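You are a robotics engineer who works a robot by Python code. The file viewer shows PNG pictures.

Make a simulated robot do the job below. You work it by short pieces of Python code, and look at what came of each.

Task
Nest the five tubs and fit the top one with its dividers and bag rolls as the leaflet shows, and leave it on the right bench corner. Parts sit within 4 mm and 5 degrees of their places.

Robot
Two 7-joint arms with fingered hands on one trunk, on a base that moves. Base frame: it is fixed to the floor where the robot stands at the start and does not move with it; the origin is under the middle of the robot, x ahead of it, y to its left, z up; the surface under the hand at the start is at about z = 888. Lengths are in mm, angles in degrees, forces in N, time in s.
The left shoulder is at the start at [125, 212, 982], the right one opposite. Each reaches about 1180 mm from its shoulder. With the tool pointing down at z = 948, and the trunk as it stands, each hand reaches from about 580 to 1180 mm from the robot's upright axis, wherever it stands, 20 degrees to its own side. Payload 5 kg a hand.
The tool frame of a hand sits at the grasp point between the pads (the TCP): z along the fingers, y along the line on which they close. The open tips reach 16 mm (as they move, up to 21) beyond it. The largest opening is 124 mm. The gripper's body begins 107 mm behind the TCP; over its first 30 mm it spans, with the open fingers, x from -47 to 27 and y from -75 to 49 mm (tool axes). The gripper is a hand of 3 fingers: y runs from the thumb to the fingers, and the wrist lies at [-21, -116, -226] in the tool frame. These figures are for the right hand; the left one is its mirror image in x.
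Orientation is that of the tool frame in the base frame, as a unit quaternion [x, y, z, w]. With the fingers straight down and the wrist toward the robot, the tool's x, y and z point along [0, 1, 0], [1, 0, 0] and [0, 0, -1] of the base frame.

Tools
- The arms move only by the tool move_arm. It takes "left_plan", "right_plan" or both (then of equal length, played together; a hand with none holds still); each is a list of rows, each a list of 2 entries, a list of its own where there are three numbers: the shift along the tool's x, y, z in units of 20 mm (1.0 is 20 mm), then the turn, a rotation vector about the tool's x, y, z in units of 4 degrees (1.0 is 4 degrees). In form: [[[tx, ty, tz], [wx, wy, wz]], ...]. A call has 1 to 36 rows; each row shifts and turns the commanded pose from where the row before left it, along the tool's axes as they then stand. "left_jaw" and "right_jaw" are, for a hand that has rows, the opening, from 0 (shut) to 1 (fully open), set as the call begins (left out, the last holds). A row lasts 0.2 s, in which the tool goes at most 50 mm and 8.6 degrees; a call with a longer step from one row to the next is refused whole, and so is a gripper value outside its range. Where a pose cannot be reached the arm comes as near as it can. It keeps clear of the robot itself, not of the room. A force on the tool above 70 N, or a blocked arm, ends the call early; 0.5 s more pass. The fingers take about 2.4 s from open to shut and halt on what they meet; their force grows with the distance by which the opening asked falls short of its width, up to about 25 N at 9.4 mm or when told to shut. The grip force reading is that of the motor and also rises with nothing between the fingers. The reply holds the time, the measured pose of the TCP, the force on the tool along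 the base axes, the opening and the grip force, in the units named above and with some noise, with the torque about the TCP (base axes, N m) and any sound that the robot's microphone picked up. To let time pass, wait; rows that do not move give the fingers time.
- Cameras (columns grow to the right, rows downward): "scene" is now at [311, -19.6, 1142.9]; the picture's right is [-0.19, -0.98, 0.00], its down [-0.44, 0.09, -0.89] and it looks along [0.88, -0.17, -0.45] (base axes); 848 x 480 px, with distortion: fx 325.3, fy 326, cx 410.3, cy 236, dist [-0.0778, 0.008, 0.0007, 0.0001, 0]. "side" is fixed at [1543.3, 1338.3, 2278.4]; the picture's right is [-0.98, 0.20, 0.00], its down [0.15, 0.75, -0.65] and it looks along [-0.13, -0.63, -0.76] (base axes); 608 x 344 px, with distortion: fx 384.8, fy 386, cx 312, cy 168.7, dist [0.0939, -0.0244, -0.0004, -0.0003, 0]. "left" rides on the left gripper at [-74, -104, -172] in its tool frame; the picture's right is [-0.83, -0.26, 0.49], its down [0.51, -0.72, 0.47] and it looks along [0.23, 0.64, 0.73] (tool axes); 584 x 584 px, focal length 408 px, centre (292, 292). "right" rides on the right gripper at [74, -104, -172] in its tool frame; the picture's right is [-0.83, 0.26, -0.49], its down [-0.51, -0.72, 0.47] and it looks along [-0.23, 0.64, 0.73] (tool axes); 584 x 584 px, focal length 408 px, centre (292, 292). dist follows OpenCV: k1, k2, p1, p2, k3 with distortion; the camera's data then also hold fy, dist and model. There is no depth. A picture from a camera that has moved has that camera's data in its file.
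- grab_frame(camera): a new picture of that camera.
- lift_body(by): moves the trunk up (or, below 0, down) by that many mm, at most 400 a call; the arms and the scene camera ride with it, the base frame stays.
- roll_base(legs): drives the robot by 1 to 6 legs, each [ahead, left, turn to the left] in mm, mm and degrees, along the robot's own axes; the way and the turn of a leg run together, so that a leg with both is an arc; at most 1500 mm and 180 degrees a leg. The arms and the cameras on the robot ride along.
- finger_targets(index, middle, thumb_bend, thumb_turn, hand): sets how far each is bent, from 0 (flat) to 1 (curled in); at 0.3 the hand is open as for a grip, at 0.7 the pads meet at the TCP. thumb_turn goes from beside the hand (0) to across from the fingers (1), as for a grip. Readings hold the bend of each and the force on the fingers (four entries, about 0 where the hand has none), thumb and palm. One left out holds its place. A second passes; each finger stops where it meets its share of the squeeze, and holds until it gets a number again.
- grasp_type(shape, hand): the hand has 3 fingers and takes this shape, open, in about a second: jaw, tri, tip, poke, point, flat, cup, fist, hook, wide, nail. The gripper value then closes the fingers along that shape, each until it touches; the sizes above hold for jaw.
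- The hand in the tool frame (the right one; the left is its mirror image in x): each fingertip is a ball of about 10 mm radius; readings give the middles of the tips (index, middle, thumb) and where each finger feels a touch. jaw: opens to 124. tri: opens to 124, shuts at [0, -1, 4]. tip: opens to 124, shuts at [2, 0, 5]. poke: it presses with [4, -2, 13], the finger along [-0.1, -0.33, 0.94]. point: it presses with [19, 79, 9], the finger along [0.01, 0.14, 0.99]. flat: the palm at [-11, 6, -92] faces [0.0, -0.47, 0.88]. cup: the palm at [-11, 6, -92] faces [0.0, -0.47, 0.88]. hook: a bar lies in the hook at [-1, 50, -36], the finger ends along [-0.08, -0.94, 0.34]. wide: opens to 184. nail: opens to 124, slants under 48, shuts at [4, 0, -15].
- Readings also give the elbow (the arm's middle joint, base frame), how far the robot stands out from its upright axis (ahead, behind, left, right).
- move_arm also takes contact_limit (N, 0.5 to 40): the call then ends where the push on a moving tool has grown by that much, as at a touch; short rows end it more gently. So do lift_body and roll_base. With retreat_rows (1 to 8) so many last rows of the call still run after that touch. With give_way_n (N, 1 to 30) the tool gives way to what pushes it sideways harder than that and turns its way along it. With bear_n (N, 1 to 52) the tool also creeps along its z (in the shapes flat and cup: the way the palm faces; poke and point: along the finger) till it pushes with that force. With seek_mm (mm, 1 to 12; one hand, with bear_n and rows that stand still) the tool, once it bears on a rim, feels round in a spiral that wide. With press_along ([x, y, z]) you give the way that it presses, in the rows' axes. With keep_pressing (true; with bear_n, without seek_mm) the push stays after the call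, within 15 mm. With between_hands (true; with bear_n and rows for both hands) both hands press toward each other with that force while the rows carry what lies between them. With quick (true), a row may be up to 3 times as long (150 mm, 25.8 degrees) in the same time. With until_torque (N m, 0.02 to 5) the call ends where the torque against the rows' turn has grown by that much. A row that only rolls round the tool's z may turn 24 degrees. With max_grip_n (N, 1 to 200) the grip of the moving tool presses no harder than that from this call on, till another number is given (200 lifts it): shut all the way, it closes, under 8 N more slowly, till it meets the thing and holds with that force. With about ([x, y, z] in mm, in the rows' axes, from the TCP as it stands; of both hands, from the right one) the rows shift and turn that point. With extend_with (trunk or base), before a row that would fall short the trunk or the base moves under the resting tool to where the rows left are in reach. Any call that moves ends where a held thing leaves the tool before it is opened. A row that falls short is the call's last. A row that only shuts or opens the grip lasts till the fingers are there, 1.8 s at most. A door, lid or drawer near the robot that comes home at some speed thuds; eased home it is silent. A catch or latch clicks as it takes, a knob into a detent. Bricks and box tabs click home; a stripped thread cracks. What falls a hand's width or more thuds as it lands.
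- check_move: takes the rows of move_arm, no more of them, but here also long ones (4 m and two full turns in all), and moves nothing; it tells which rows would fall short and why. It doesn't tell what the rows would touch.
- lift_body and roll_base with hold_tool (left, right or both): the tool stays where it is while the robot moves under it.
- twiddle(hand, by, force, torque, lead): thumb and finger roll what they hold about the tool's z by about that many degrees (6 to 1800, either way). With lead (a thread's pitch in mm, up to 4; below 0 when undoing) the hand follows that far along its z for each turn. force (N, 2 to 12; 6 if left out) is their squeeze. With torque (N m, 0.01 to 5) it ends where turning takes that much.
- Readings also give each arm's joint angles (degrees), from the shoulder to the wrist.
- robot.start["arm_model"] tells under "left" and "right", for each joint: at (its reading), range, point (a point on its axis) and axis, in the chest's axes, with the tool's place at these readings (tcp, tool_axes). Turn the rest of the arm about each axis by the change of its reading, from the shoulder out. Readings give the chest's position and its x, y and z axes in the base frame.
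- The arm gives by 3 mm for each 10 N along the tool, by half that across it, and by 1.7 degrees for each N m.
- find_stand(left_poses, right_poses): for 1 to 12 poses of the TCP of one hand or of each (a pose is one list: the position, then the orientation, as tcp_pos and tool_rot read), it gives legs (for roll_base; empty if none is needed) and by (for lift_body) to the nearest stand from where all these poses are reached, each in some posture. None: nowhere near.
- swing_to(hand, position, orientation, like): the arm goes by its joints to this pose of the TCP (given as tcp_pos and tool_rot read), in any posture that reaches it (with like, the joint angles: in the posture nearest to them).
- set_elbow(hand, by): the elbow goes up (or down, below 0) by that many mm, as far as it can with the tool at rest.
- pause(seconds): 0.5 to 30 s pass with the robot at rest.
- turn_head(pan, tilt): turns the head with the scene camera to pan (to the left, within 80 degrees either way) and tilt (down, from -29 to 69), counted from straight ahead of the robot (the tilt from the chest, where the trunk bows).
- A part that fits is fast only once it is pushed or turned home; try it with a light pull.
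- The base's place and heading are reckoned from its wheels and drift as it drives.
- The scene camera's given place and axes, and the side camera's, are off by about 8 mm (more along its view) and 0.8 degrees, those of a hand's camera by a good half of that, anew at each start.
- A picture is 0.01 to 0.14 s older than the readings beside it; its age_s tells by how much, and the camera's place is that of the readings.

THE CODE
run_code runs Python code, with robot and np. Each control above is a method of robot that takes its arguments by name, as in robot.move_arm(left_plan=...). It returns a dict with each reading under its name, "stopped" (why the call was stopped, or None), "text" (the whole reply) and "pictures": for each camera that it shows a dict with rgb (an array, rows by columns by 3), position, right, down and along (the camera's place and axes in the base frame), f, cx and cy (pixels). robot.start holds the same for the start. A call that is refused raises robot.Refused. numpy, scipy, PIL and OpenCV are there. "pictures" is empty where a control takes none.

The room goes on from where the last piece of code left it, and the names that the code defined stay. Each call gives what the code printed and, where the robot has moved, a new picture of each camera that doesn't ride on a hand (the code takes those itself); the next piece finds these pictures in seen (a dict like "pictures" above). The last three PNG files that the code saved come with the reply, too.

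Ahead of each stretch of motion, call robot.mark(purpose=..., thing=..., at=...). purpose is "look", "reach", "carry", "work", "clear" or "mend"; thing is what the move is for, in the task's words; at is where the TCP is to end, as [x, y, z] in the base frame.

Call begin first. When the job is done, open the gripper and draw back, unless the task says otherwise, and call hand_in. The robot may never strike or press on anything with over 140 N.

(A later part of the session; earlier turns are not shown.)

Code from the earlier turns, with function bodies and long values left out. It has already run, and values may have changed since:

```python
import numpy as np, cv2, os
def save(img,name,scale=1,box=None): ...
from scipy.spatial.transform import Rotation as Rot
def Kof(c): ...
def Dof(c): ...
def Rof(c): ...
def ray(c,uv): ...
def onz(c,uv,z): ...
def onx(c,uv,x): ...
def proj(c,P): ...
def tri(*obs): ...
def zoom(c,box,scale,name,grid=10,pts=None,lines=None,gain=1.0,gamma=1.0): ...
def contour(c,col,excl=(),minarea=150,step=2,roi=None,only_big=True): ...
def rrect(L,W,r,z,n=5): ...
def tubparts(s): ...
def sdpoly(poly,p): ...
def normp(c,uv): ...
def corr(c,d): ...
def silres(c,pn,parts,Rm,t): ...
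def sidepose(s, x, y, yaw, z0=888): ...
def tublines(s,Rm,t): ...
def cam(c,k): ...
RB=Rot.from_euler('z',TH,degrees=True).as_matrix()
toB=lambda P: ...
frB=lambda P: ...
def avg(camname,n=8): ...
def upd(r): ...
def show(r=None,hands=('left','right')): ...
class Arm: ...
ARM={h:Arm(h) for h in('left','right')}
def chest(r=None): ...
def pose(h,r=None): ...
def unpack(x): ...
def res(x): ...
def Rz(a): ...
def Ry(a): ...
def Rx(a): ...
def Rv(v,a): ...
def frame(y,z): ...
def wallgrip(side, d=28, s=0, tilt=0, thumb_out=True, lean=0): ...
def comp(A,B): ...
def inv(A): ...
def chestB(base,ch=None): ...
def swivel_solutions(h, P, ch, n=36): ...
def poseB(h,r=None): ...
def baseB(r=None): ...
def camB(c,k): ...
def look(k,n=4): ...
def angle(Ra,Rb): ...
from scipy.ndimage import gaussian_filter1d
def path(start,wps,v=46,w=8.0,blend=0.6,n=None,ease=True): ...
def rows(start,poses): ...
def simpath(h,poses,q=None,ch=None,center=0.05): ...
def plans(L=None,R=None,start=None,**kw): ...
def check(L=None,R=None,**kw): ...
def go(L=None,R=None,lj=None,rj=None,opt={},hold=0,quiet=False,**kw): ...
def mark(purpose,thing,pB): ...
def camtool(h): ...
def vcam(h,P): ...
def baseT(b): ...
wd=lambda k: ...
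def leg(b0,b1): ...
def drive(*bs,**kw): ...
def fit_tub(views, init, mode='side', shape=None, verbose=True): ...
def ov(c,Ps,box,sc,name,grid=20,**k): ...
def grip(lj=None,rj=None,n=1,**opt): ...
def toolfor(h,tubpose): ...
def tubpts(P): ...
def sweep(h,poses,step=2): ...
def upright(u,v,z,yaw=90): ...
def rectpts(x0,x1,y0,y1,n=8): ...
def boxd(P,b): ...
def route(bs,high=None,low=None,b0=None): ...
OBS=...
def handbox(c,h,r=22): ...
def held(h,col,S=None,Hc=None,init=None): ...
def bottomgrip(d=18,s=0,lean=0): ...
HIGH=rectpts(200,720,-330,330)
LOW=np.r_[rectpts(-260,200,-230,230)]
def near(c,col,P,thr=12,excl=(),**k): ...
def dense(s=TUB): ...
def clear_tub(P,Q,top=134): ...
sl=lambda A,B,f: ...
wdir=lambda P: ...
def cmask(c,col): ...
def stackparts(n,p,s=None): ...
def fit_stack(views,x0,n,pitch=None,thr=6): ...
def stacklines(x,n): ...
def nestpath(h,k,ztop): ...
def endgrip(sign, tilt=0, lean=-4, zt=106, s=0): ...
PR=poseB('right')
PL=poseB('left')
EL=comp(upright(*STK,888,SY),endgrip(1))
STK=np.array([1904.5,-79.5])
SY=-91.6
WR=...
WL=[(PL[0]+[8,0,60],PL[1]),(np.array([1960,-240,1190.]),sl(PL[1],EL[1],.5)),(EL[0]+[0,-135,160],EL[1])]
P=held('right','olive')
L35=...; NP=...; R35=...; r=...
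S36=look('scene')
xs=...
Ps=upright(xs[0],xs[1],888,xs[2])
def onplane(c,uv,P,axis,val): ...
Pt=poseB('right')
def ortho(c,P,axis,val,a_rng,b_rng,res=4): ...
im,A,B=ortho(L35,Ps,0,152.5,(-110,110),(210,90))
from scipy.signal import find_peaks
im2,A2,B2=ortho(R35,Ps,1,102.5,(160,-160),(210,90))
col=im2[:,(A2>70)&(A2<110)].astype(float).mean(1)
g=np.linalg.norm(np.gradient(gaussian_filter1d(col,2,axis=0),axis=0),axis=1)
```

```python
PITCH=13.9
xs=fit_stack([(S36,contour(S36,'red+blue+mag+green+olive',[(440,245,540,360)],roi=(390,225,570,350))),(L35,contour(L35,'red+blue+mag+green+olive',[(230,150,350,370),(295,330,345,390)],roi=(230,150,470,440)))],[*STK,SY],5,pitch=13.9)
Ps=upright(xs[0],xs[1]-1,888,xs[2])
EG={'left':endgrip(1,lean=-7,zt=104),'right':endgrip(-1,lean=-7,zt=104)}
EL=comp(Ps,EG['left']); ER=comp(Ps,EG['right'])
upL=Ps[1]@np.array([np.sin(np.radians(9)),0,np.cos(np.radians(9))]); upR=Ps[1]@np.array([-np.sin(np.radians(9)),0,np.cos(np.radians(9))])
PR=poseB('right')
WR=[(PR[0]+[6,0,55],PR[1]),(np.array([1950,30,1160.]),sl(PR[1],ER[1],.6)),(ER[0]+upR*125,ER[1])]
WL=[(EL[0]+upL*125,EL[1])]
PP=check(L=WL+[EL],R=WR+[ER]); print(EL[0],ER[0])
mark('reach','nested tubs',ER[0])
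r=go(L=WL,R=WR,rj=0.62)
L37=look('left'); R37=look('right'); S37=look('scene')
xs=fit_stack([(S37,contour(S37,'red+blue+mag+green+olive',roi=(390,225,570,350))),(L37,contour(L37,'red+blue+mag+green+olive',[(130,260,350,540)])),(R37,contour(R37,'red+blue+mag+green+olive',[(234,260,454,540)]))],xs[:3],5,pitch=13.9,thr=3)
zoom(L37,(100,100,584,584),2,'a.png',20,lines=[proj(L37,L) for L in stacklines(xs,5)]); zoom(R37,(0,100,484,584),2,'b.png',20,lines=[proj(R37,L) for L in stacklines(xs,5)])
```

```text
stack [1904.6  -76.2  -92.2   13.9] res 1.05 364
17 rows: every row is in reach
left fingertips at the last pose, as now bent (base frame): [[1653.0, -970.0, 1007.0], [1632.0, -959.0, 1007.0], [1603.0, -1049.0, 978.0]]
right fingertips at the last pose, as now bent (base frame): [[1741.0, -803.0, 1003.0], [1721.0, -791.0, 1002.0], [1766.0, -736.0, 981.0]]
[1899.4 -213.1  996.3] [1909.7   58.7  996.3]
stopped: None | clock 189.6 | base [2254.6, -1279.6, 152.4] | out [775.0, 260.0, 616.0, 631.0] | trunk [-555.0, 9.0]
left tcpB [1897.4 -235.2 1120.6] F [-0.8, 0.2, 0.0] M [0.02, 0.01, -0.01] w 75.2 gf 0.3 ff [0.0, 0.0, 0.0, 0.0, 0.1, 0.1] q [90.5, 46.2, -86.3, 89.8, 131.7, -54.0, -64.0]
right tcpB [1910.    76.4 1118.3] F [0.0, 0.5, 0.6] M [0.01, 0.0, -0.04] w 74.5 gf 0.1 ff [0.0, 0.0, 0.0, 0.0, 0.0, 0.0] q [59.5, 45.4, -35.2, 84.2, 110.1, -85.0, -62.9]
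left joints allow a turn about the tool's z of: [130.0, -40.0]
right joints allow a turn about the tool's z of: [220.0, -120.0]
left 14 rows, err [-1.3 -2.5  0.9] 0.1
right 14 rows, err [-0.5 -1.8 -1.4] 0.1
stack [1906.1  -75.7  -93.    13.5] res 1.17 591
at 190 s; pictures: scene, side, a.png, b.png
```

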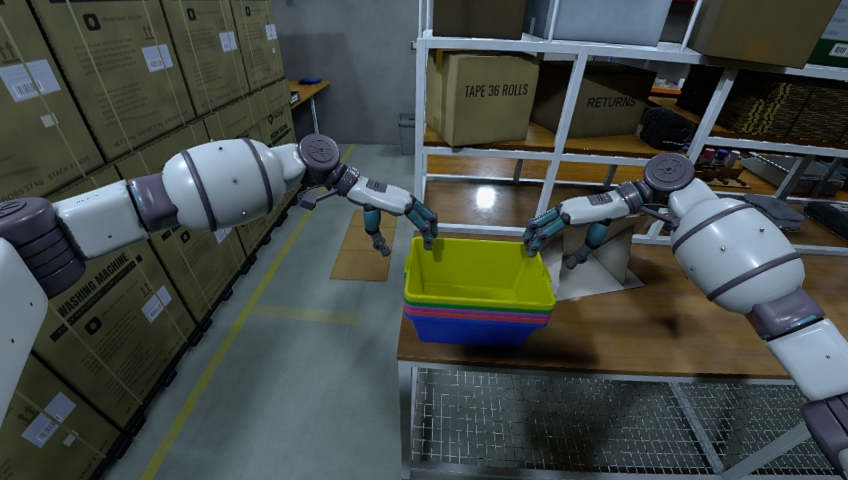

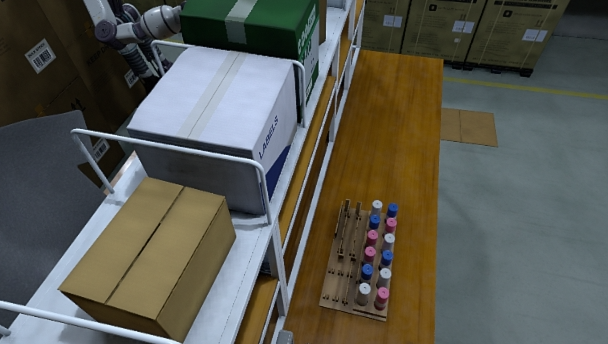

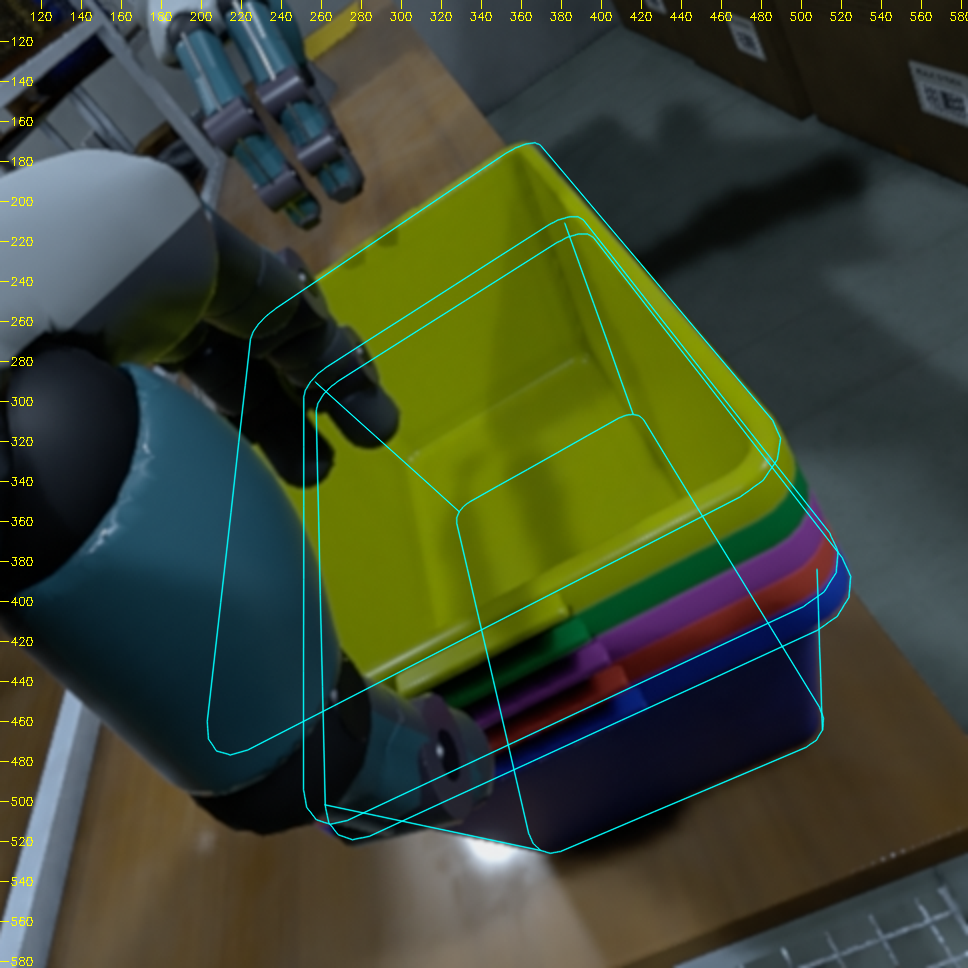

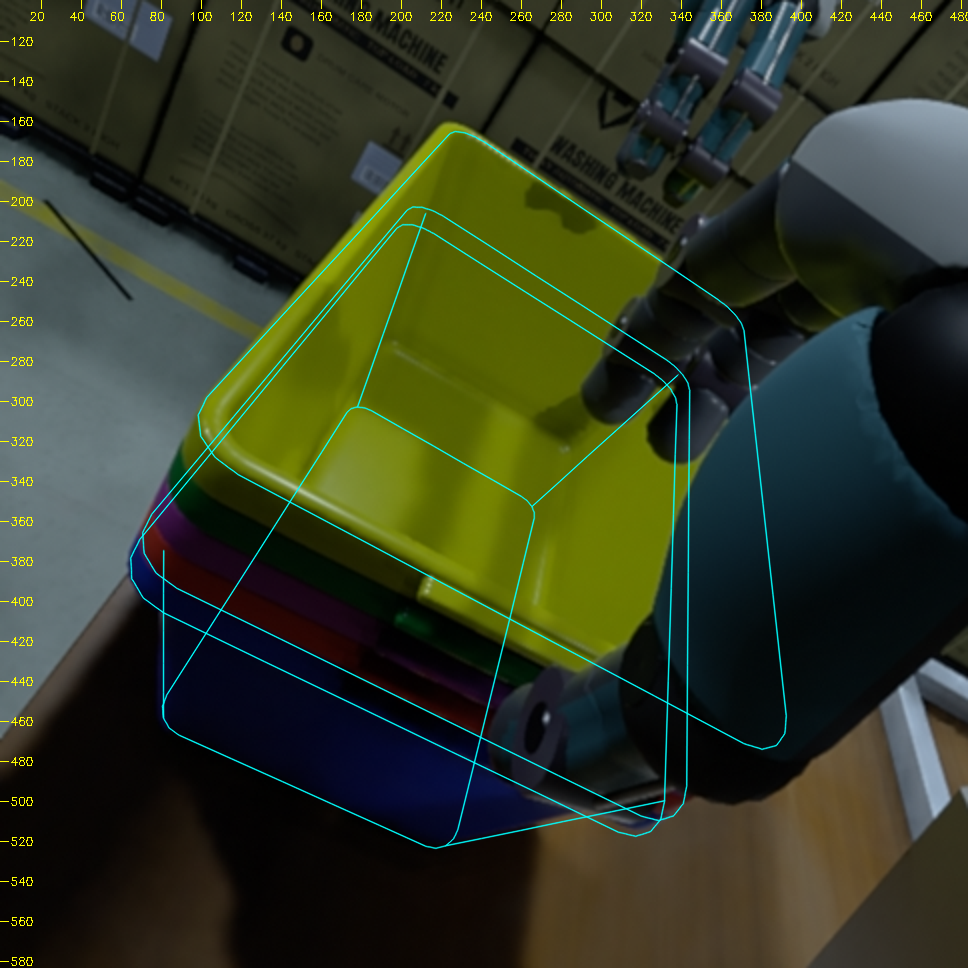

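```python
import inspect
print(baseB(), poseB('left'), poseB('right'))
print(Ps, EL, ER, xs)
cs=look('scene',3); cl=look('left',3); cr=look('right',3)
from PIL import Image
Image.fromarray(np.clip(cs['rgb'],0,255).astype(np.uint8)).save('s.png')
Image.fromarray(np.hstack([np.clip(cl['rgb'],0,255).astype(np.uint8),np.clip(cr['rgb'],0,255).astype(np.uint8)])).save('h.png')
```

```text
[2585.5 -189.4  177.8] (array([1897.4, -235.2, 1120.6]), array([[-1. ,  0. ,  0. ],
       [ 0. ,  0.9,  0.3],
       [ 0. ,  0.3, -0.9]])) (array([1910. ,   76.4, 1118.3]), array([[ 1. , -0. , -0. ],
       [-0. , -0.9, -0.3],
       [ 0. ,  0.3, -0.9]]))
(array([1904.6,  -77.2,  888. ]), array([[-0.,  1.,  0.],
       [-1., -0., -0.],
       [-0.,  0.,  1.]])) (array([1899.4, -213.1,  996.3]), array([[-1. ,  0. ,  0. ],
       [ 0. ,  0.9,  0.3],
       [ 0. ,  0.3, -0.9]])) (array([1909.7,   58.7,  996.3]), array([[ 1. , -0. , -0. ],
       [-0. , -0.9, -0.3],
       [ 0. ,  0.3, -0.9]])) [1906.1  -75.7  -93.    13.5]
at 190 s; pictures: s.png, h.png
```

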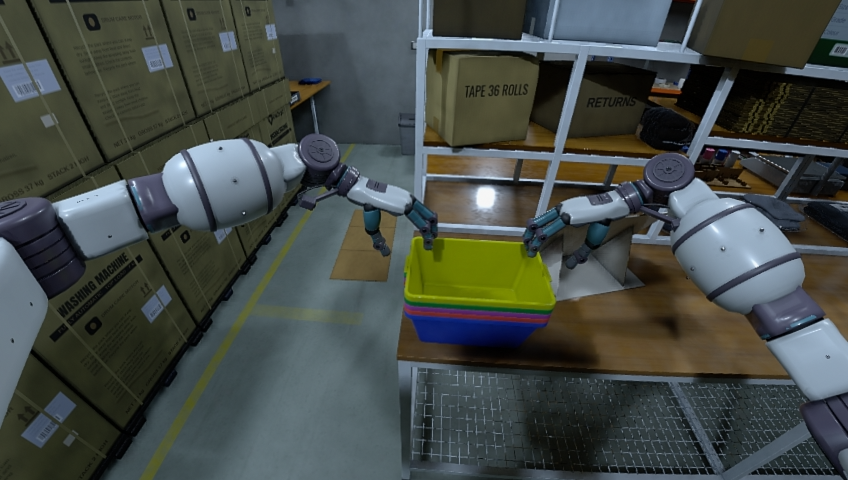

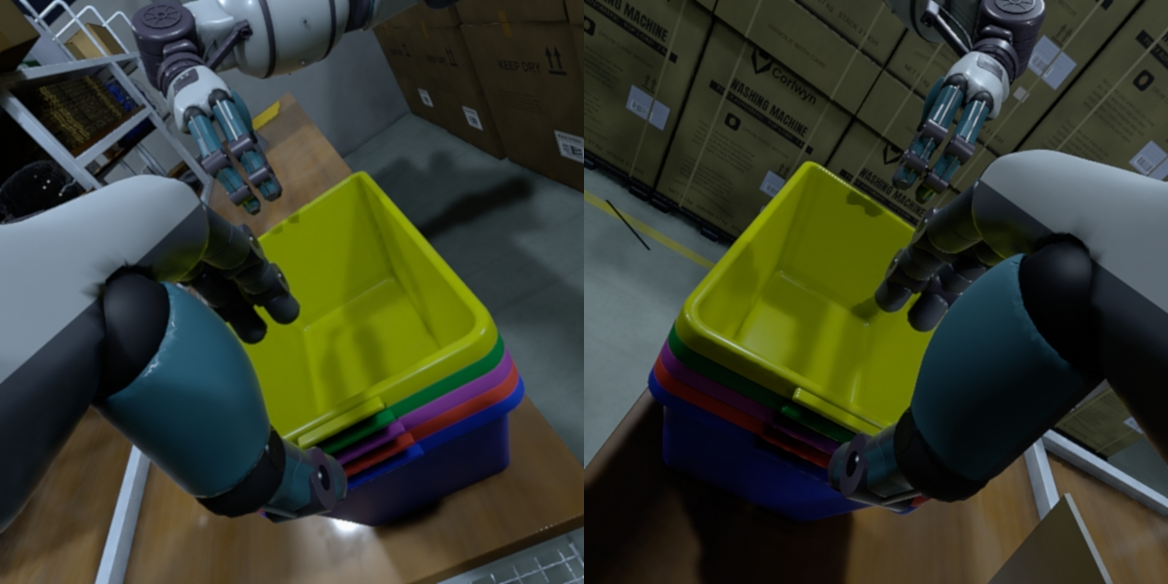

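```python
Ps=upright(1905.6,-76.2,888,-92.7)
EL=comp(Ps,EG['left']); ER=comp(Ps,EG['right'])
print(EL[0],ER[0],upL,upR)
mark('reach','five nested tubs',ER[0])
r=go(L=[(EL[0]+upL*70,EL[1]),(EL[0],EL[1],0.5)],R=[(ER[0]+upR*70,ER[1]),(ER[0],ER[1],0.5)])
print(r['text'])
cl=look('left',2); cr=look('right',2)
Image.fromarray(np.hstack([np.clip(cl['rgb'],0,255).astype(np.uint8),np.clip(cr['rgb'],0,255).astype(np.uint8)])).save('h.png')
```

```text
[1899.2 -212.   996.3] [1912.    59.6  996.3] [-0.  -0.2  1. ] [0.  0.2 1. ]
stopped: None | clock 192.0 | base [2254.6, -1279.6, 152.4] | out [774.0, 260.0, 588.0, 617.0] | trunk [-555.0, 9.0]
left tcpB [1899.4 -210.6  998.1] F [0.1, 0.1, -0.7] M [0.02, -0.01, -0.04] w 75.2 gf 0.2 ff [0.0, 0.0, 0.0, 0.0, 0.0, 0.0] q [81.8, 42.0, -88.0, 85.2, 130.5, -48.9, -71.4]
right tcpB [1912.5   61.3  997.7] F [-0.9, 0.4, -0.8] M [-0.01, 0.0, -0.01] w 74.5 gf 0.1 ff [0.1, 0.0, 0.0, 0.0, 0.0, 0.0] q [51.8, 43.2, -37.3, 81.4, 107.0, -79.0, -70.8]
left joints allow a turn about the tool's z of: [130.0, -40.0]
right joints allow a turn about the tool's z of: [220.0, -120.0]
left 6 rows, err [0.2 1.5 1.8] 0.3
right 6 rows, err [0.5 1.7 1.4] 0.2
clock: 192.0
left_tcp_pos: [1625.7, -1004.6, 998.1]
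left_tool_rot: [0.24, 0.958, 0.152, 0.04]
left_wrist_force: [0.1, 0.1, -0.7]
left_moment: [0.02, -0.01, -0.04]
left_grip_width: 75.2
left_grip_force: 0.2
left_shape: jaw
left_bend: [0.45, 0.45, 0.46, 1.0]
left_finger forces: [0.0, 0.0, 0.0, 0.0, 0.0, 0.0]
left_fingertips: [[-8.0, 47.7, 5.5], [15.9, 48.4, 5.0], [-0.2, -49.4, 3.9]]
left_joint angles: [81.8, 42.0, -88.0, 85.2, 130.5, -48.9, -71.4]
left_elbow: [1693.2, -1553.0, 1264.0]
right_tcp_pos: [1754.1, -764.6, 997.7]
right_tool_rot: [0.958, -0.239, -0.039, 0.152]
right_wrist_force: [-0.9, 0.4, -0.8]
right_moment: [-0.01, 0.0, -0.01]
right_grip_width: 74.5
right_grip_force: 0.1
right_shape: jaw
right_bend: [0.46, 0.45, 0.46, 1.0]
right_finger forces: [0.1, 0.0, 0.0, 0.0, 0.0, 0.0]
right_fingertips: [[8.4, 48.0, 5.4], [-14.7, 48.3, 4.8], [0.0, -49.4, 3.5]]
right_joint angles: [51.8, 43.2, -37.3, 81.4, 107.0, -79.0, -70.8]
right_elbow: [2252.0, -684.0, 1130.1]
left joints allow a turn about the tool's z of: [130.0, -40.0]
right joints allow a turn about the tool's z of: [220.0, -120.0]
trunk travel left (down, up): [-555.0, 9.0]
robot x, y, heading: [2254.6, -1279.6, 152.4]
stands out: [774.0, 260.0, 588.0, 617.0]
chest position: [2265.8, -1284.0, 1375.4]
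chest axes: [[-0.8758, 0.4578, -0.153], [-0.4632, -0.8863, 0.0], [-0.1356, 0.0709, 0.9882]]
head pan, tilt: [5.0, 36.0]
at 192 s; pictures: scene, side, h.png
```

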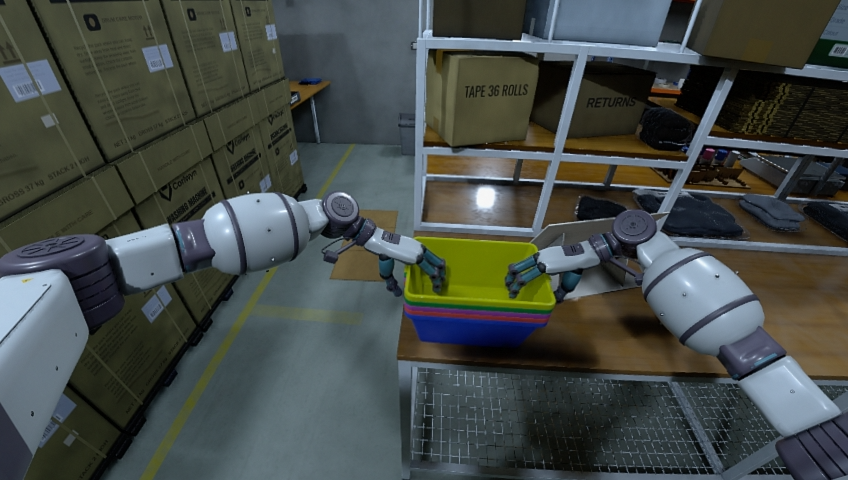

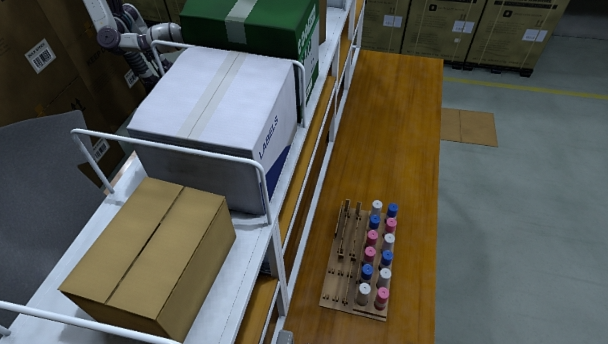

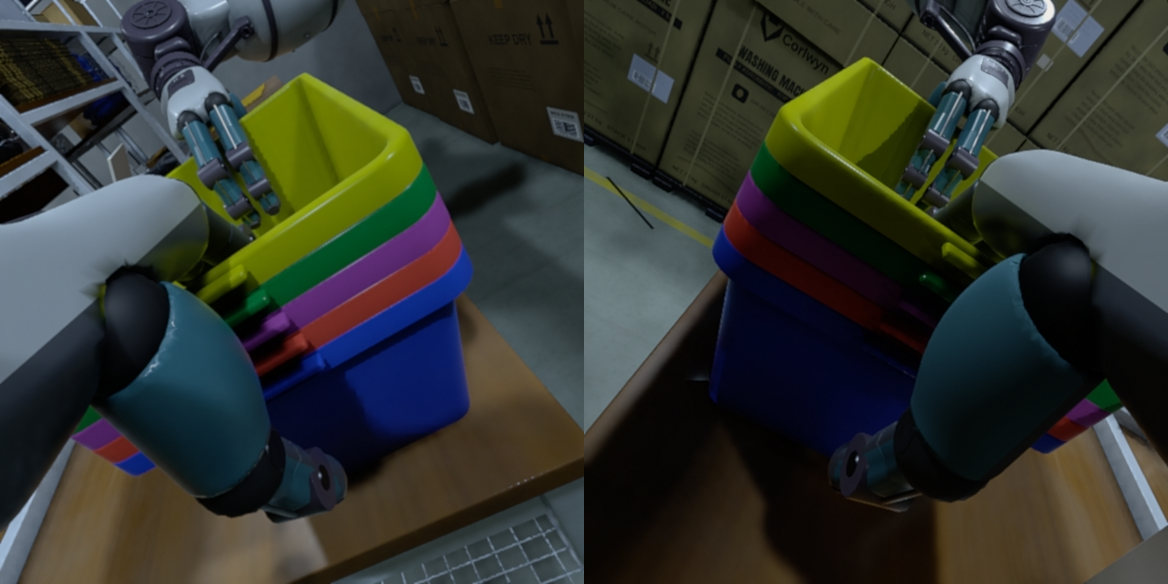

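```python
r=grip(lj=0,rj=0,n=10)
print({k:v for k,v in r.items() if 'touch' in k})
cl=look('left',2); cr=look('right',2)
Image.fromarray(np.hstack([np.clip(cl['rgb'],0,255).astype(np.uint8),np.clip(cr['rgb'],0,255).astype(np.uint8)])).save('h.png')
```

```text
stopped: None | clock 198.9 | base [2254.6, -1279.6, 152.4] | out [775.0, 260.0, 588.0, 616.0] | trunk [-555.0, 9.0]
left tcpB [1899.3 -210.5  996.3] F [-1.3, -1.9, -4.1] M [0.22, -0.11, 0.01] w 6.9 gf 25.4 ff [14.7, 7.4, 0.0, 0.0, 26.5, 0.1] q [81.4, 42.0, -87.7, 85.1, 130.8, -48.8, -71.9]
right tcpB [1913.3   60.2  996.2] F [0.8, 1.8, -3.0] M [-0.22, 0.13, 0.02] w 10.3 gf 24.9 ff [15.1, 7.9, 0.1, 0.0, 26.1, 0.0] q [51.7, 43.2, -37.1, 81.2, 107.3, -79.0, -71.1]
left_mean force: [-0.81, -1.25, -2.64]
left_touch: [[-8.4, 3.6, 4.5], [15.0, 3.1, 3.0], [-0.1, -8.1, 4.3]]
right_mean force: [0.61, 1.11, -1.69]
right_touch: [[8.7, 9.8, 4.0], [-16.1, 9.9, 3.9], [-0.9, -4.9, 5.1]]
left joints allow a turn about the tool's z of: [130.0, -40.0]
right joints allow a turn about the tool's z of: [220.0, -120.0]
left tips [[-8.6, 10.6, 4.2], [15.3, 11.7, 4.3], [-1.1, -15.4, 2.7]] bend [0.7, 0.7, 0.67, 1.0]
right tips [[8.4, 16.4, 4.3], [-14.9, 16.5, 5.2], [0.1, -11.3, 2.7]] bend [0.66, 0.66, 0.68, 1.0]
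{'left_touch': [[-8.4, 3.6, 4.5], [15.0, 3.1, 3.0], [-0.1, -8.1, 4.3]], 'right_touch': [[8.7, 9.8, 4.0], [-16.1, 9.9, 3.9], [-0.9, -4.9, 5.1]]}
at 199 s; pictures: scene, side, h.png
```

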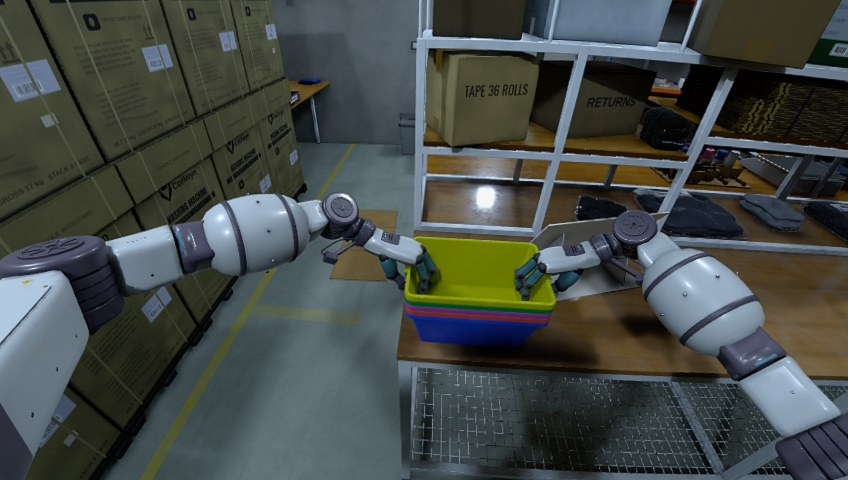

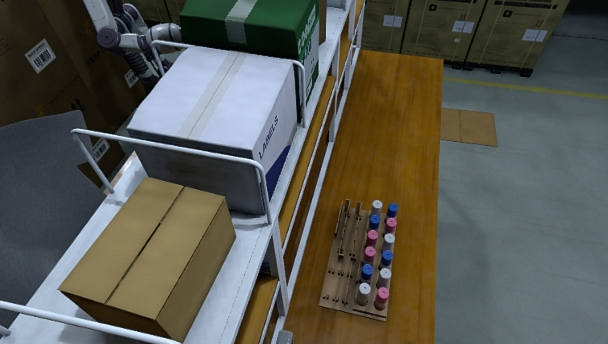

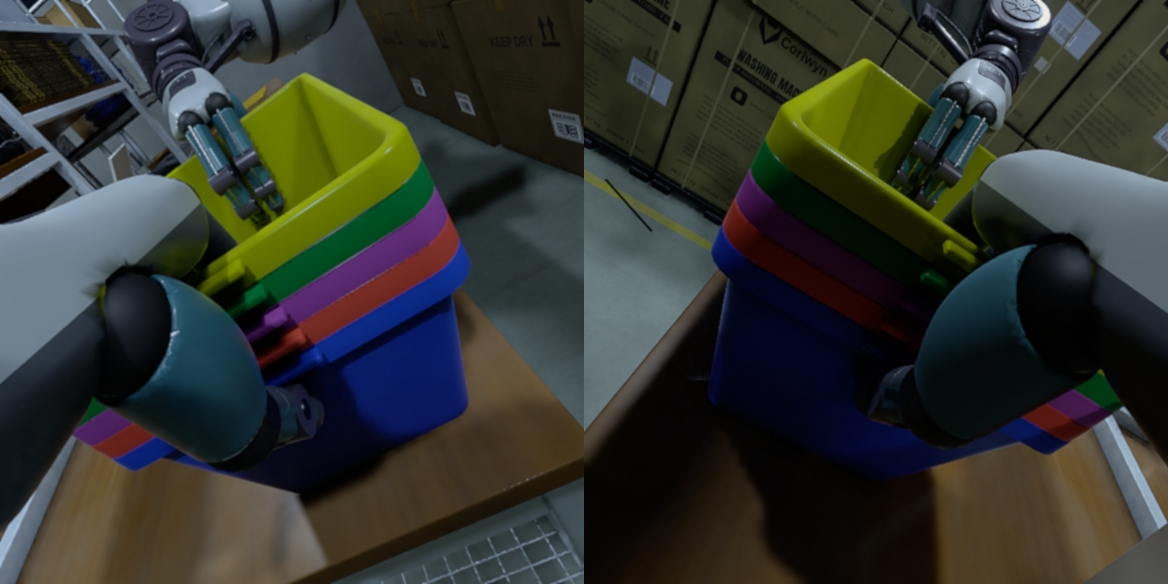

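```python
HS={h:comp(inv(Ps),poseB(h)) for h in('left','right')}
def both(P,s=1): return {h:(*comp(P,HS[h]),s) for h in HS}
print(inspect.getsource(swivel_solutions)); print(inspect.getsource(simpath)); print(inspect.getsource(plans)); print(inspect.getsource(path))
print(OBS, HIGH.shape, LOW.shape)
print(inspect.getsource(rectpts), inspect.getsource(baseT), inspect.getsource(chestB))
```

```text
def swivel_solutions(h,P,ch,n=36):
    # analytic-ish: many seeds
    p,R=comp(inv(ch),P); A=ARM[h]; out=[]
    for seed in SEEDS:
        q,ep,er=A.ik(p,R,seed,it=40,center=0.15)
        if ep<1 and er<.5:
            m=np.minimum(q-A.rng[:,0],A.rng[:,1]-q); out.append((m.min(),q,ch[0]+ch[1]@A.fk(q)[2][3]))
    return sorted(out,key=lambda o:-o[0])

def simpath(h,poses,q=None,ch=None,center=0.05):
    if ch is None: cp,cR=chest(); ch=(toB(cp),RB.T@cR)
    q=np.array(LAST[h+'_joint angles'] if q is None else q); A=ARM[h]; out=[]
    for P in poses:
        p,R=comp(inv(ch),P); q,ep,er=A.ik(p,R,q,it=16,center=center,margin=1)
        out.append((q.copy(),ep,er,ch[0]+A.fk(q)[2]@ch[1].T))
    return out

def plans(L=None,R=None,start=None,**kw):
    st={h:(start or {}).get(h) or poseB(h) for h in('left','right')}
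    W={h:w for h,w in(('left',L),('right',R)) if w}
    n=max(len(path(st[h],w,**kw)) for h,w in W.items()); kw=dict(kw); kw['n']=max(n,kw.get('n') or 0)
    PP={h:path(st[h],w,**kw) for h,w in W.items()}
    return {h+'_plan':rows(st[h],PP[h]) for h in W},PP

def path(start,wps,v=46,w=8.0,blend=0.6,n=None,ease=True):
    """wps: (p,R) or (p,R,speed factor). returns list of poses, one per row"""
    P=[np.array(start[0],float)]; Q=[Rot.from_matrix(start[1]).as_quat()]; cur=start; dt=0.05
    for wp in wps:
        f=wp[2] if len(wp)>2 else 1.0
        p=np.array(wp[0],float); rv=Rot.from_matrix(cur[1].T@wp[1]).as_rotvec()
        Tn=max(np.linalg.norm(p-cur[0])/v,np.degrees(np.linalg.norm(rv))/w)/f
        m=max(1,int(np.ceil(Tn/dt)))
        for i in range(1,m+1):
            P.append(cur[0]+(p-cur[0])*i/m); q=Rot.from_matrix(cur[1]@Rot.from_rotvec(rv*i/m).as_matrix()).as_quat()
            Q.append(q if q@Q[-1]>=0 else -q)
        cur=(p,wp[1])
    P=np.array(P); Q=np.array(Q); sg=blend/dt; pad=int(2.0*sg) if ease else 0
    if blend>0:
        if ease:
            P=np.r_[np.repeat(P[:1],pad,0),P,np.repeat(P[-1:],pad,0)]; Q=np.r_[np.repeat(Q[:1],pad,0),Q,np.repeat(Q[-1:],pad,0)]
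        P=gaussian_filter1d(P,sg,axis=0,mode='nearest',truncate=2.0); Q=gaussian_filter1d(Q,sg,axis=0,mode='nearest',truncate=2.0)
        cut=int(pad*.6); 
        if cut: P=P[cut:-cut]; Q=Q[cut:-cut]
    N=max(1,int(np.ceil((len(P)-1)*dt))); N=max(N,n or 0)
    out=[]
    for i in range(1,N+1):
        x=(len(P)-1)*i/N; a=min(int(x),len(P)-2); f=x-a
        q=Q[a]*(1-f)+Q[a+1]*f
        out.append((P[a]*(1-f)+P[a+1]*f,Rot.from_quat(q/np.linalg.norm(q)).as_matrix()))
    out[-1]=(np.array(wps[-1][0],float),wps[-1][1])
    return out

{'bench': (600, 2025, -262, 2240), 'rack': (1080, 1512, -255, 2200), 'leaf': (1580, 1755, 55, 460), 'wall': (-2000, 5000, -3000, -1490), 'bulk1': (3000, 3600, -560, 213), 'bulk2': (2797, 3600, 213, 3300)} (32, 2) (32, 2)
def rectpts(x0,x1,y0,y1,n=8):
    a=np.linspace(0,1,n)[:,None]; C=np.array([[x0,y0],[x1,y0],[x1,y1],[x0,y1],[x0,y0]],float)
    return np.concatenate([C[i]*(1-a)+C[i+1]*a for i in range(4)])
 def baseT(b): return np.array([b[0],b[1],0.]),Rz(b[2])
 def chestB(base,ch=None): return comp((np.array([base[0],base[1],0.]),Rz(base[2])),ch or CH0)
at 199 s; pictures: none, as the robot has not moved
```

```python
P1=(Ps[0]+np.array([12,0,70.]),Ps[1])
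w1=both((Ps[0]+np.array([0,0,20.]),Ps[1]),0.4); w2=both(P1,0.7)
mark('carry','five nested tubs',w2['right'][0])
r=go(L=[w1['left'],w2['left']],R=[w1['right'],w2['right']])
cl=look('left',2); cr=look('right',2)
Image.fromarray(np.hstack([np.clip(cl['rgb'],0,255).astype(np.uint8),np.clip(cr['rgb'],0,255).astype(np.uint8)])).save('h.png')
```

```text
stopped: None | clock 200.5 | base [2254.6, -1279.6, 152.4] | out [766.0, 260.0, 604.0, 635.0] | trunk [-555.0, 9.0]
left tcpB [1911.3 -209.9 1063.3] F [-3.5, -6.2, -6.4] M [0.26, -0.15, -0.06] w 7.3 gf 25.3 ff [13.4, 6.6, 0.0, 0.0, 28.4, 0.0] q [86.6, 44.5, -87.6, 90.5, 130.2, -49.7, -65.6]
right tcpB [1924.    58.8 1064.9] F [3.5, 4.4, -6.2] M [-0.18, 0.12, -0.03] w 9.8 gf 25.3 ff [13.5, 7.2, 0.1, 0.0, 28.4, 0.0] q [54.5, 46.0, -35.9, 87.0, 109.1, -80.3, -64.6]
left_touch: [[-7.7, 3.2, 2.8], [14.9, 2.3, 3.0], [1.1, -7.7, 4.1]]
right_touch: [[9.2, 8.2, 4.5], [-15.2, 9.4, 4.8], [0.4, -5.0, 3.9]]
left joints allow a turn about the tool's z of: [130.0, -30.0]
right joints allow a turn about the tool's z of: [210.0, -120.0]
left 4 rows, err [ 0.   0.6 -3. ] 0.2
right 4 rows, err [-1.2 -1.4 -1.3] 0.2
at 201 s; pictures: scene, side, h.png
```

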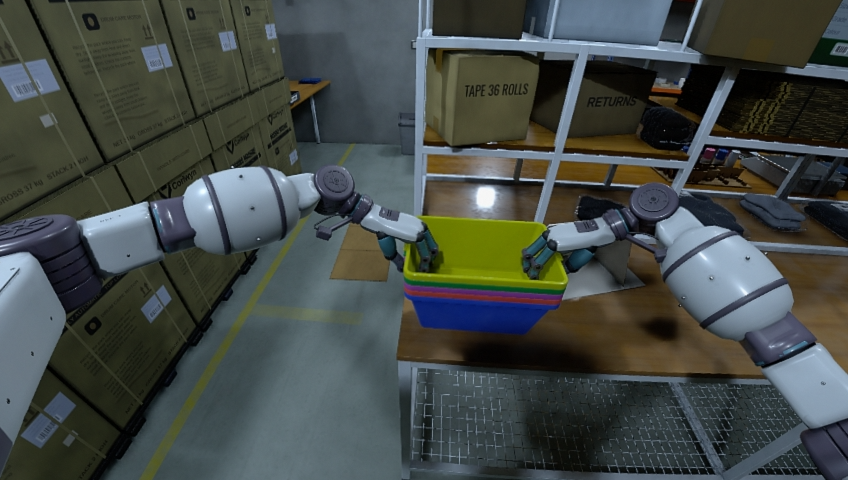

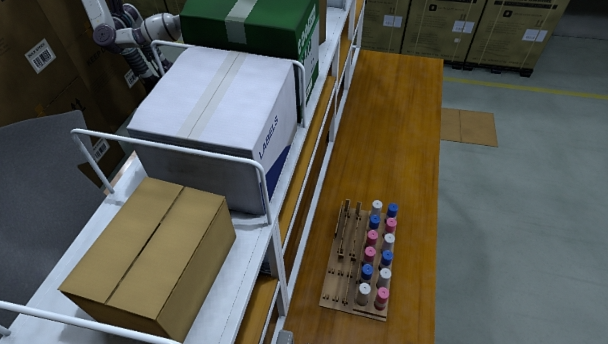

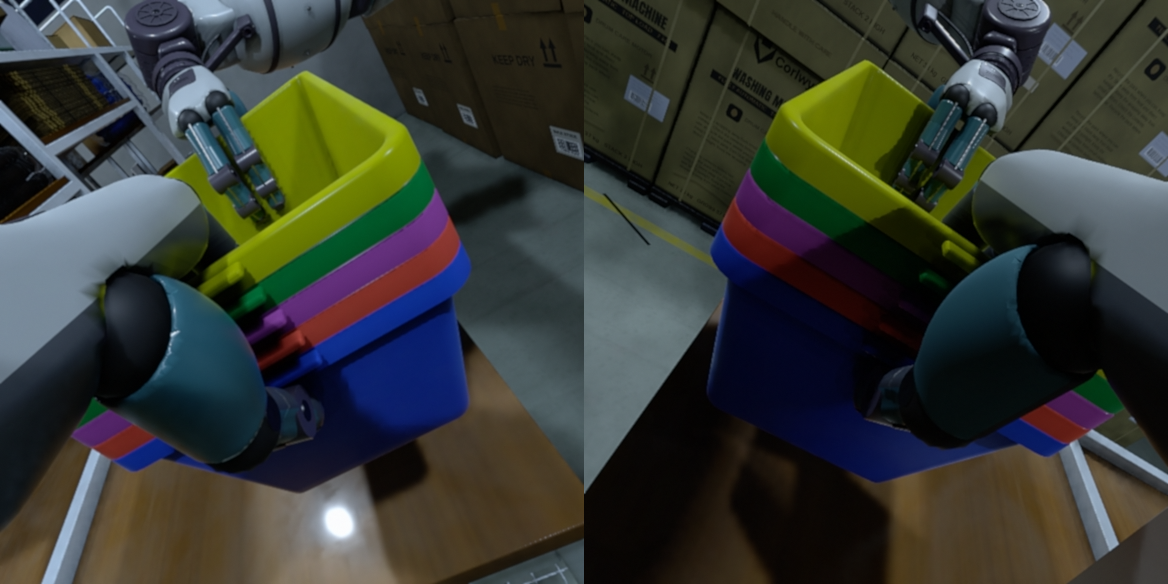

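```python
b=baseB(); BT=baseT(b)
cp,cR=chest(); ch=(toB(cp),RB.T@cR)
print(comp(inv(BT),P1)[0], comp(inv(BT),ch))
def swivel_scan(h,P,ch,q0):
    A=ARM[h]; p,R=comp(inv(ch),P); q=np.array(q0,float)
    q,ep,er=A.ik(p,R,q,it=40,center=0.0)
    out=[]
    def J(q):
        f0=A.fk(q); Jm=np.zeros((6,7))
        for i in range(7):
            d=np.zeros(7); d[i]=.01; f=A.fk(q+d)
            Jm[:3,i]=(f[0]-f0[0])/.01/10; Jm[3:,i]=np.degrees(Rot.from_matrix(f[1]@f0[1].T).as_rotvec())/.01
        return Jm
    for sgn in(1,-1):
        qq=q.copy(); last=None
        for k in range(60):
            n=np.linalg.svd(J(qq))[2][-1]
            if last is None: n=n*sgn
            elif n@last<0: n=-n
            last=n; q2,ep,er=A.ik(p,R,qq+n*5,it=8,center=0.0)
            m=np.minimum(q2-A.rng[:,0],A.rng[:,1]-q2)
            if ep>1 or er>.5 or m.min()<2: break
            qq=q2; out.append((sgn*(k+1),qq.copy(),m.min(),ch[0]+A.fk(qq)[2]@ch[1].T))
    out.append((0,q,0,ch[0]+A.fk(q)[2]@ch[1].T))
    return sorted(out,key=lambda o:o[0])
for ahead,z in((560,960),(640,960),(700,960),(640,1060),(520,1060)):
    Pc=comp(BT,upright(ahead,0,z,90))
    print(ahead,z,angle(Pc[1],Ps[1]))
    for h in('left','right'):
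        poses=[comp(sl(P1,Pc,f),HS[h]) for f in np.linspace(0,1,8)]
        q=simpath(h,poses)[-1][0]
        o=swivel_scan(h,poses[-1],ch,q)
        for e in (o[0],[x for x in o if x[0]==0][0],o[-1]):
            print('  ',h,e[0],e[1].round(),'elbow',((e[3][3]-BT[0])@BT[1]).round(),'wrist',((e[3][5]-BT[0])@BT[1]).round())
```

```text
[671.8 -87.3 958. ] (array([  -9.2,   -0.8, 1374.5]), array([[ 1. , -0. ,  0.2],
       [ 0. ,  1. , -0. ],
       [-0.2,  0. ,  1. ]]))
560 960 0.4879062910959277
Traceback (most recent call last):
  File "code81", line 30, in <module>
    poses=[comp(sl(P1,Pc,f),HS[h]) for f in np.linspace(0,1,8)]
                ~~^^^^^^^^^
  File "code54", line 3, in <lambda>
    sl=lambda A,B,f: A@Rot.from_rotvec(Rot.from_matrix(A.T@B).as_rotvec()*f).as_matrix()
                                                       ^^^
AttributeError: 'tuple' object has no attribute 'T'
at 201 s; pictures: none, as the robot has not moved
```

```python
def slp(A,B,f): return (A[0]*(1-f)+B[0]*f, sl(A[1],B[1],f))
for ahead,z in((560,960),(640,960),(700,960),(640,1060),(520,1060)):
    Pc=comp(BT,upright(ahead,0,z,90))
    print(ahead,z,angle(Pc[1],Ps[1]))
    for h in('left','right'):
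        poses=[comp(slp(P1,Pc,f),HS[h]) for f in np.linspace(0,1,8)]
        q=simpath(h,poses)[-1][0]
        o=swivel_scan(h,poses[-1],ch,q)
        for e in (o[0],[x for x in o if x[0]==0][0],o[-1]):
            print('  ',h,e[0],e[1].round(),'elbow',((e[3][3]-BT[0])@BT[1]).round(),'wrist',((e[3][5]-BT[0])@BT[1]).round())
```

```text
560 960 0.4879062910959277
   left -60 [ 118.   55. -131.  109.  161.  -36.  -90.] elbow [ 296.  589. 1446.] wrist [ 582.  316. 1245.]
   left 0 [ 70.  60. -69. 109. 121. -54. -60.] elbow [ 250.  609. 1252.] wrist [ 582.  316. 1245.]
   left 60 [  34.   13.    3.  109.   77. -112.  -51.] elbow [240. 318. 964.] wrist [ 582.  316. 1245.]
   right -60 [ 119.   55. -132.  109.  161.  -36.  -90.] elbow [ 296. -591. 1447.] wrist [ 581. -318. 1245.]
   right 0 [ 47.  50. -37. 109. 106. -70. -52.] elbow [ 231. -567. 1135.] wrist [ 581. -318. 1245.]
   right 60 [  34.   13.    3.  109.   77. -112.  -51.] elbow [ 239. -321.  963.] wrist [ 581. -318. 1245.]
640 960 0.4879062910959277
   left -60 [ 111.   50. -123.   96.  161.  -43.  -90.] elbow [ 337.  559. 1422.] wrist [ 662.  316. 1245.]
   left 0 [ 71.  52. -67.  96. 121. -60. -63.] elbow [ 299.  570. 1237.] wrist [ 662.  316. 1245.]
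   left 60 [  42.   11.    2.   96.   73. -112.  -57.] elbow [296. 300. 996.] wrist [ 662.  316. 1245.]
   right -60 [ 112.   50. -123.   96.  161.  -43.  -90.] elbow [ 336. -561. 1423.] wrist [ 661. -318. 1245.]
   right 0 [ 54.  44. -39.  96. 105. -74. -56.] elbow [ 286. -527. 1135.] wrist [ 661. -318. 1245.]
   right 60 [  42.   11.    2.   96.   73. -112.  -57.] elbow [ 295. -302.  995.] wrist [ 661. -318. 1245.]
700 960 0.4879062910959277
   left -60 [ 107.   45. -118.   84.  161.  -49.  -90.] elbow [ 368.  529. 1404.] wrist [ 722.  316. 1245.]
   left 0 [ 73.  46. -65.  84. 121. -65. -66.] elbow [ 336.  533. 1230.] wrist [ 722.  316. 1245.]
   left 60 [  48.    8.    3.   84.   68. -112.  -63.] elbow [ 338.  281. 1028.] wrist [ 722.  316. 1245.]
   right -60 [ 107.   46. -118.   85.  161.  -49.  -90.] elbow [ 367. -532. 1404.] wrist [ 721. -318. 1245.]
   right 0 [ 59.  39. -41.  85. 105. -78. -61.] elbow [ 326. -493. 1144.] wrist [ 721. -318. 1245.]
   right 60 [  48.    8.    3.   85.   68. -112.  -63.] elbow [ 337. -284. 1027.] wrist [ 721. -318. 1245.]
640 1060 0.4879062910959277
   left -60 [ 121.   51. -124.   98.  161.  -47.  -82.] elbow [ 318.  565. 1472.] wrist [ 662.  316. 1345.]
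   left 0 [ 79.  53. -65.  98. 123. -64. -56.] elbow [ 309.  575. 1277.] wrist [ 662.  316. 1345.]
   left 60 [  50.   15.   -1.   98.   80. -112.  -46.] elbow [ 339.  331. 1043.] wrist [ 662.  316. 1345.]
   right -60 [ 121.   51. -124.   98.  161.  -47.  -82.] elbow [ 317. -567. 1473.] wrist [ 661. -318. 1345.]
   right 0 [ 62.  45. -39.  98. 108. -78. -49.] elbow [ 311. -532. 1177.] wrist [ 661. -318. 1345.]
   right 60 [  49.   15.   -1.   98.   80. -112.  -46.] elbow [ 338. -333. 1042.] wrist [ 661. -318. 1345.]
520 1060 0.4879062910959277
   left -60 [ 134.   58. -137.  117.  161.  -38.  -82.] elbow [ 248.  606. 1506.] wrist [ 542.  316. 1345.]
   left 0 [ 77.  65. -67. 117. 123. -56. -51.] elbow [ 233.  630. 1298.] wrist [ 542.  316. 1345.]
   left 60 [  39.   18.    2.  117.   87. -112.  -36.] elbow [272. 357. 996.] wrist [ 542.  316. 1345.]
   right -60 [ 134.   58. -138.  117.  161.  -38.  -82.] elbow [ 247. -608. 1506.] wrist [ 541. -318. 1345.]
   right 0 [ 52.  54. -34. 117. 110. -72. -42.] elbow [ 234. -589. 1175.] wrist [ 541. -318. 1345.]
   right 60 [  39.   18.    2.  117.   87. -112.  -36.] elbow [ 271. -360.  996.] wrist [ 541. -318. 1345.]
at 201 s; pictures: none, as the robot has not moved
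```

```python
Pc=comp(BT,upright(600,0,962,90))
w=both(Pc,0.8)
# keep the same squeeze between the hands: shift both from where they are
D=comp(Pc,inv(P1))
wl=(*comp(D,poseB('left')),0.8); wr=(*comp(D,poseB('right')),0.8)
mark('carry','five nested tubs',wr[0])
r=go(L=[wl],R=[wr])
print(r['left_elbow'],r['right_elbow'])
if not r['stopped']:
    r=upd(robot.set_elbow(hand='left',by=float(1030-r['left_elbow'][2]))); show(r)
    r=upd(robot.set_elbow(hand='right',by=float(1030-r['right_elbow'][2]))); show(r)
print(r['left_elbow'],r['right_elbow'])
```

```text
stopped: None | clock 202.3 | base [2254.6, -1279.6, 152.4] | out [689.0, 260.0, 682.0, 644.0] | trunk [-555.0, 9.0]
left tcpB [1981.5 -301.1 1066. ] F [-0.7, -1.6, -6.5] M [0.28, -0.17, -0.03] w 7.1 gf 25.1 ff [14.5, 7.8, 0.1, 0.0, 25.9, 0.0] q [85.0, 58.1, -87.3, 102.2, 131.3, -49.8, -67.8]
right tcpB [1992.1  -30.  1068.4] F [-0.2, 0.6, -6.2] M [-0.25, 0.13, 0.05] w 9.7 gf 24.8 ff [15.4, 8.0, 0.0, 0.1, 26.5, 0.0] q [50.4, 47.0, -38.0, 102.7, 105.2, -72.2, -53.7]
left_touch: [[-8.5, 4.0, 3.7], [14.6, 3.6, 2.6], [1.0, -7.8, 3.9]]
right_touch: [[9.5, 9.1, 4.0], [-16.0, 8.6, 4.7], [1.2, -4.8, 3.9]]
left joints allow a turn about the tool's z of: [140.0, -40.0]
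right joints allow a turn about the tool's z of: [190.0, -140.0]
left 5 rows, err [ 0.7 -1.2 -1.3] 0.3
right 5 rows, err [ 1.   1.2 -0.5] 0.3
[1724.5, -1678.4, 1305.3] [2280.9, -673.6, 1136.5]
stopped: None | clock 205.2 | base [2254.6, -1279.6, 152.4] | out [684.0, 260.0, 530.0, 644.0] | trunk [-555.0, 9.0]
left tcpB [1979.8 -300.3 1066.7] F [-1.0, 0.0, -5.0] M [0.23, -0.09, 0.03] w 7.0 gf 24.8 ff [15.3, 7.8, 0.0, 0.0, 25.6, 0.0] q [39.7, 29.9, -14.5, 102.1, 90.0, -92.3, -51.3]
right tcpB [1991.5  -29.8 1070.5] F [-0.1, 0.3, -5.4] M [-0.25, 0.15, 0.0] w 9.7 gf 25.3 ff [15.6, 8.0, 0.0, 0.1, 25.8, 0.1] q [50.5, 47.0, -38.0, 102.7, 105.3, -72.3, -53.8]
left_touch: [[-8.3, 4.0, 2.8], [15.4, 4.0, 4.0], [0.3, -6.3, 4.0]]
right_touch: [[8.6, 9.1, 3.3], [-15.9, 8.8, 4.9], [1.0, -5.0, 3.5]]
stopped: None | clock 206.7 | base [2254.6, -1279.6, 152.4] | out [679.0, 260.0, 532.0, 529.0] | trunk [-555.0, 9.0]
left tcpB [1980.1 -300.7 1066.4] F [-0.8, -1.2, -6.3] M [0.32, -0.14, 0.04] w 7.0 gf 25.8 ff [15.3, 7.1, 0.0, 0.0, 26.4, 0.0] q [39.9, 30.0, -14.7, 102.2, 90.0, -92.3, -51.2]
right tcpB [1991.4  -29.4 1068.2] F [0.2, 2.1, -6.1] M [-0.18, 0.14, 0.05] w 9.8 gf 24.7 ff [15.1, 7.5, 0.0, 0.1, 26.4, 0.0] q [39.7, 29.5, -14.1, 102.7, 89.6, -92.9, -51.1]
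left_touch: [[-9.2, 4.4, 3.8], [15.1, 4.1, 3.9], [-0.2, -8.8, 3.8]]
right_touch: [[8.9, 9.0, 4.5], [-16.6, 9.3, 4.0], [0.8, -5.5, 4.3]]
[1827.0, -1552.5, 1029.4] [2234.3, -771.1, 1028.2]
at 207 s; pictures: scene, side
```

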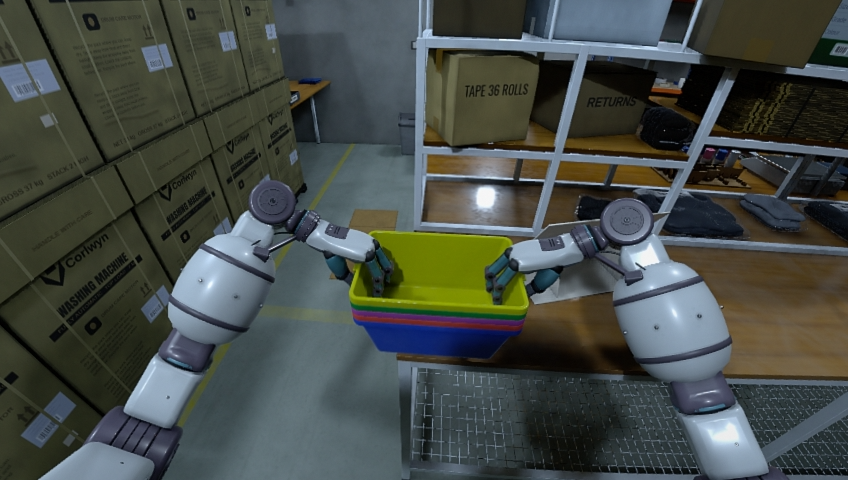

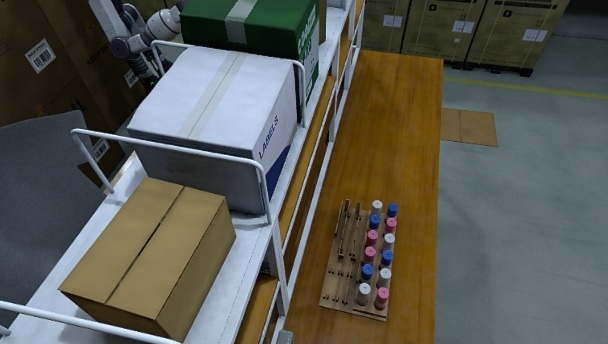

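```python
r=upd(robot.set_elbow(hand='left',by=-48)); 
r=upd(robot.set_elbow(hand='right',by=-48)); show(r)
print(r['left_elbow'],r['right_elbow'])
so=r['stands out']
HI=np.r_[rectpts(130,420,-so[3],so[2]),rectpts(420,so[0],-390,390)]
route([(2560,-640,180),(2300,-870,180),(1500,-870,180)],high=HI)
route([(2500,-870,180),(1500,-870,180)],high=HI)
```

```text
stopped: None | clock 211.7 | base [2254.6, -1279.6, 152.4] | out [687.0, 260.0, 427.0, 425.0] | trunk [-555.0, 9.0]
left tcpB [1980.2 -300.3 1066. ] F [-0.7, -2.0, -5.4] M [0.25, -0.13, 0.0] w 7.1 gf 24.9 ff [15.3, 7.2, 0.0, 0.0, 26.4, 0.0] q [37.8, 14.4, 0.1, 102.2, 77.2, -109.1, -53.1]
right tcpB [1991.4  -29.1 1068.5] F [1.9, 2.4, -5.5] M [-0.26, 0.12, 0.02] w 9.8 gf 25.7 ff [15.0, 7.7, 0.1, 0.0, 26.9, 0.0] q [37.8, 13.9, 0.7, 102.7, 76.7, -109.8, -53.1]
left_touch: [[-9.3, 3.7, 3.2], [14.2, 3.6, 3.2], [-0.3, -8.2, 4.1]]
right_touch: [[9.0, 8.8, 4.2], [-15.4, 8.9, 4.4], [1.1, -5.0, 3.4]]
[1868.3, -1450.4, 980.7] [2173.6, -864.9, 983.0]
(2560, -640, 180) [ 17. 451.   2.] {'bench': 344, 'rack': 361, 'leaf': 142, 'bulk1': 146, 'bulk2': 180}
(2300, -870, 180) [260. 230.   0.] {'bench': 333, 'rack': 235, 'leaf': 327, 'wall': 193, 'bulk1': 180}
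(1500, -870, 180) [800.   0.   0.] {'bench': 378, 'rack': 190, 'wall': 193}
(2500, -870, 180) [ 72. 682.   2.] {'bench': 321, 'rack': 327, 'leaf': 131, 'wall': 193, 'bulk1': 146, 'bulk2': 180}
(1500, -870, 180) [1000.    0.    0.] {'bench': 378, 'rack': 190, 'wall': 193, 'bulk1': 253}
at 212 s; pictures: scene, side
```

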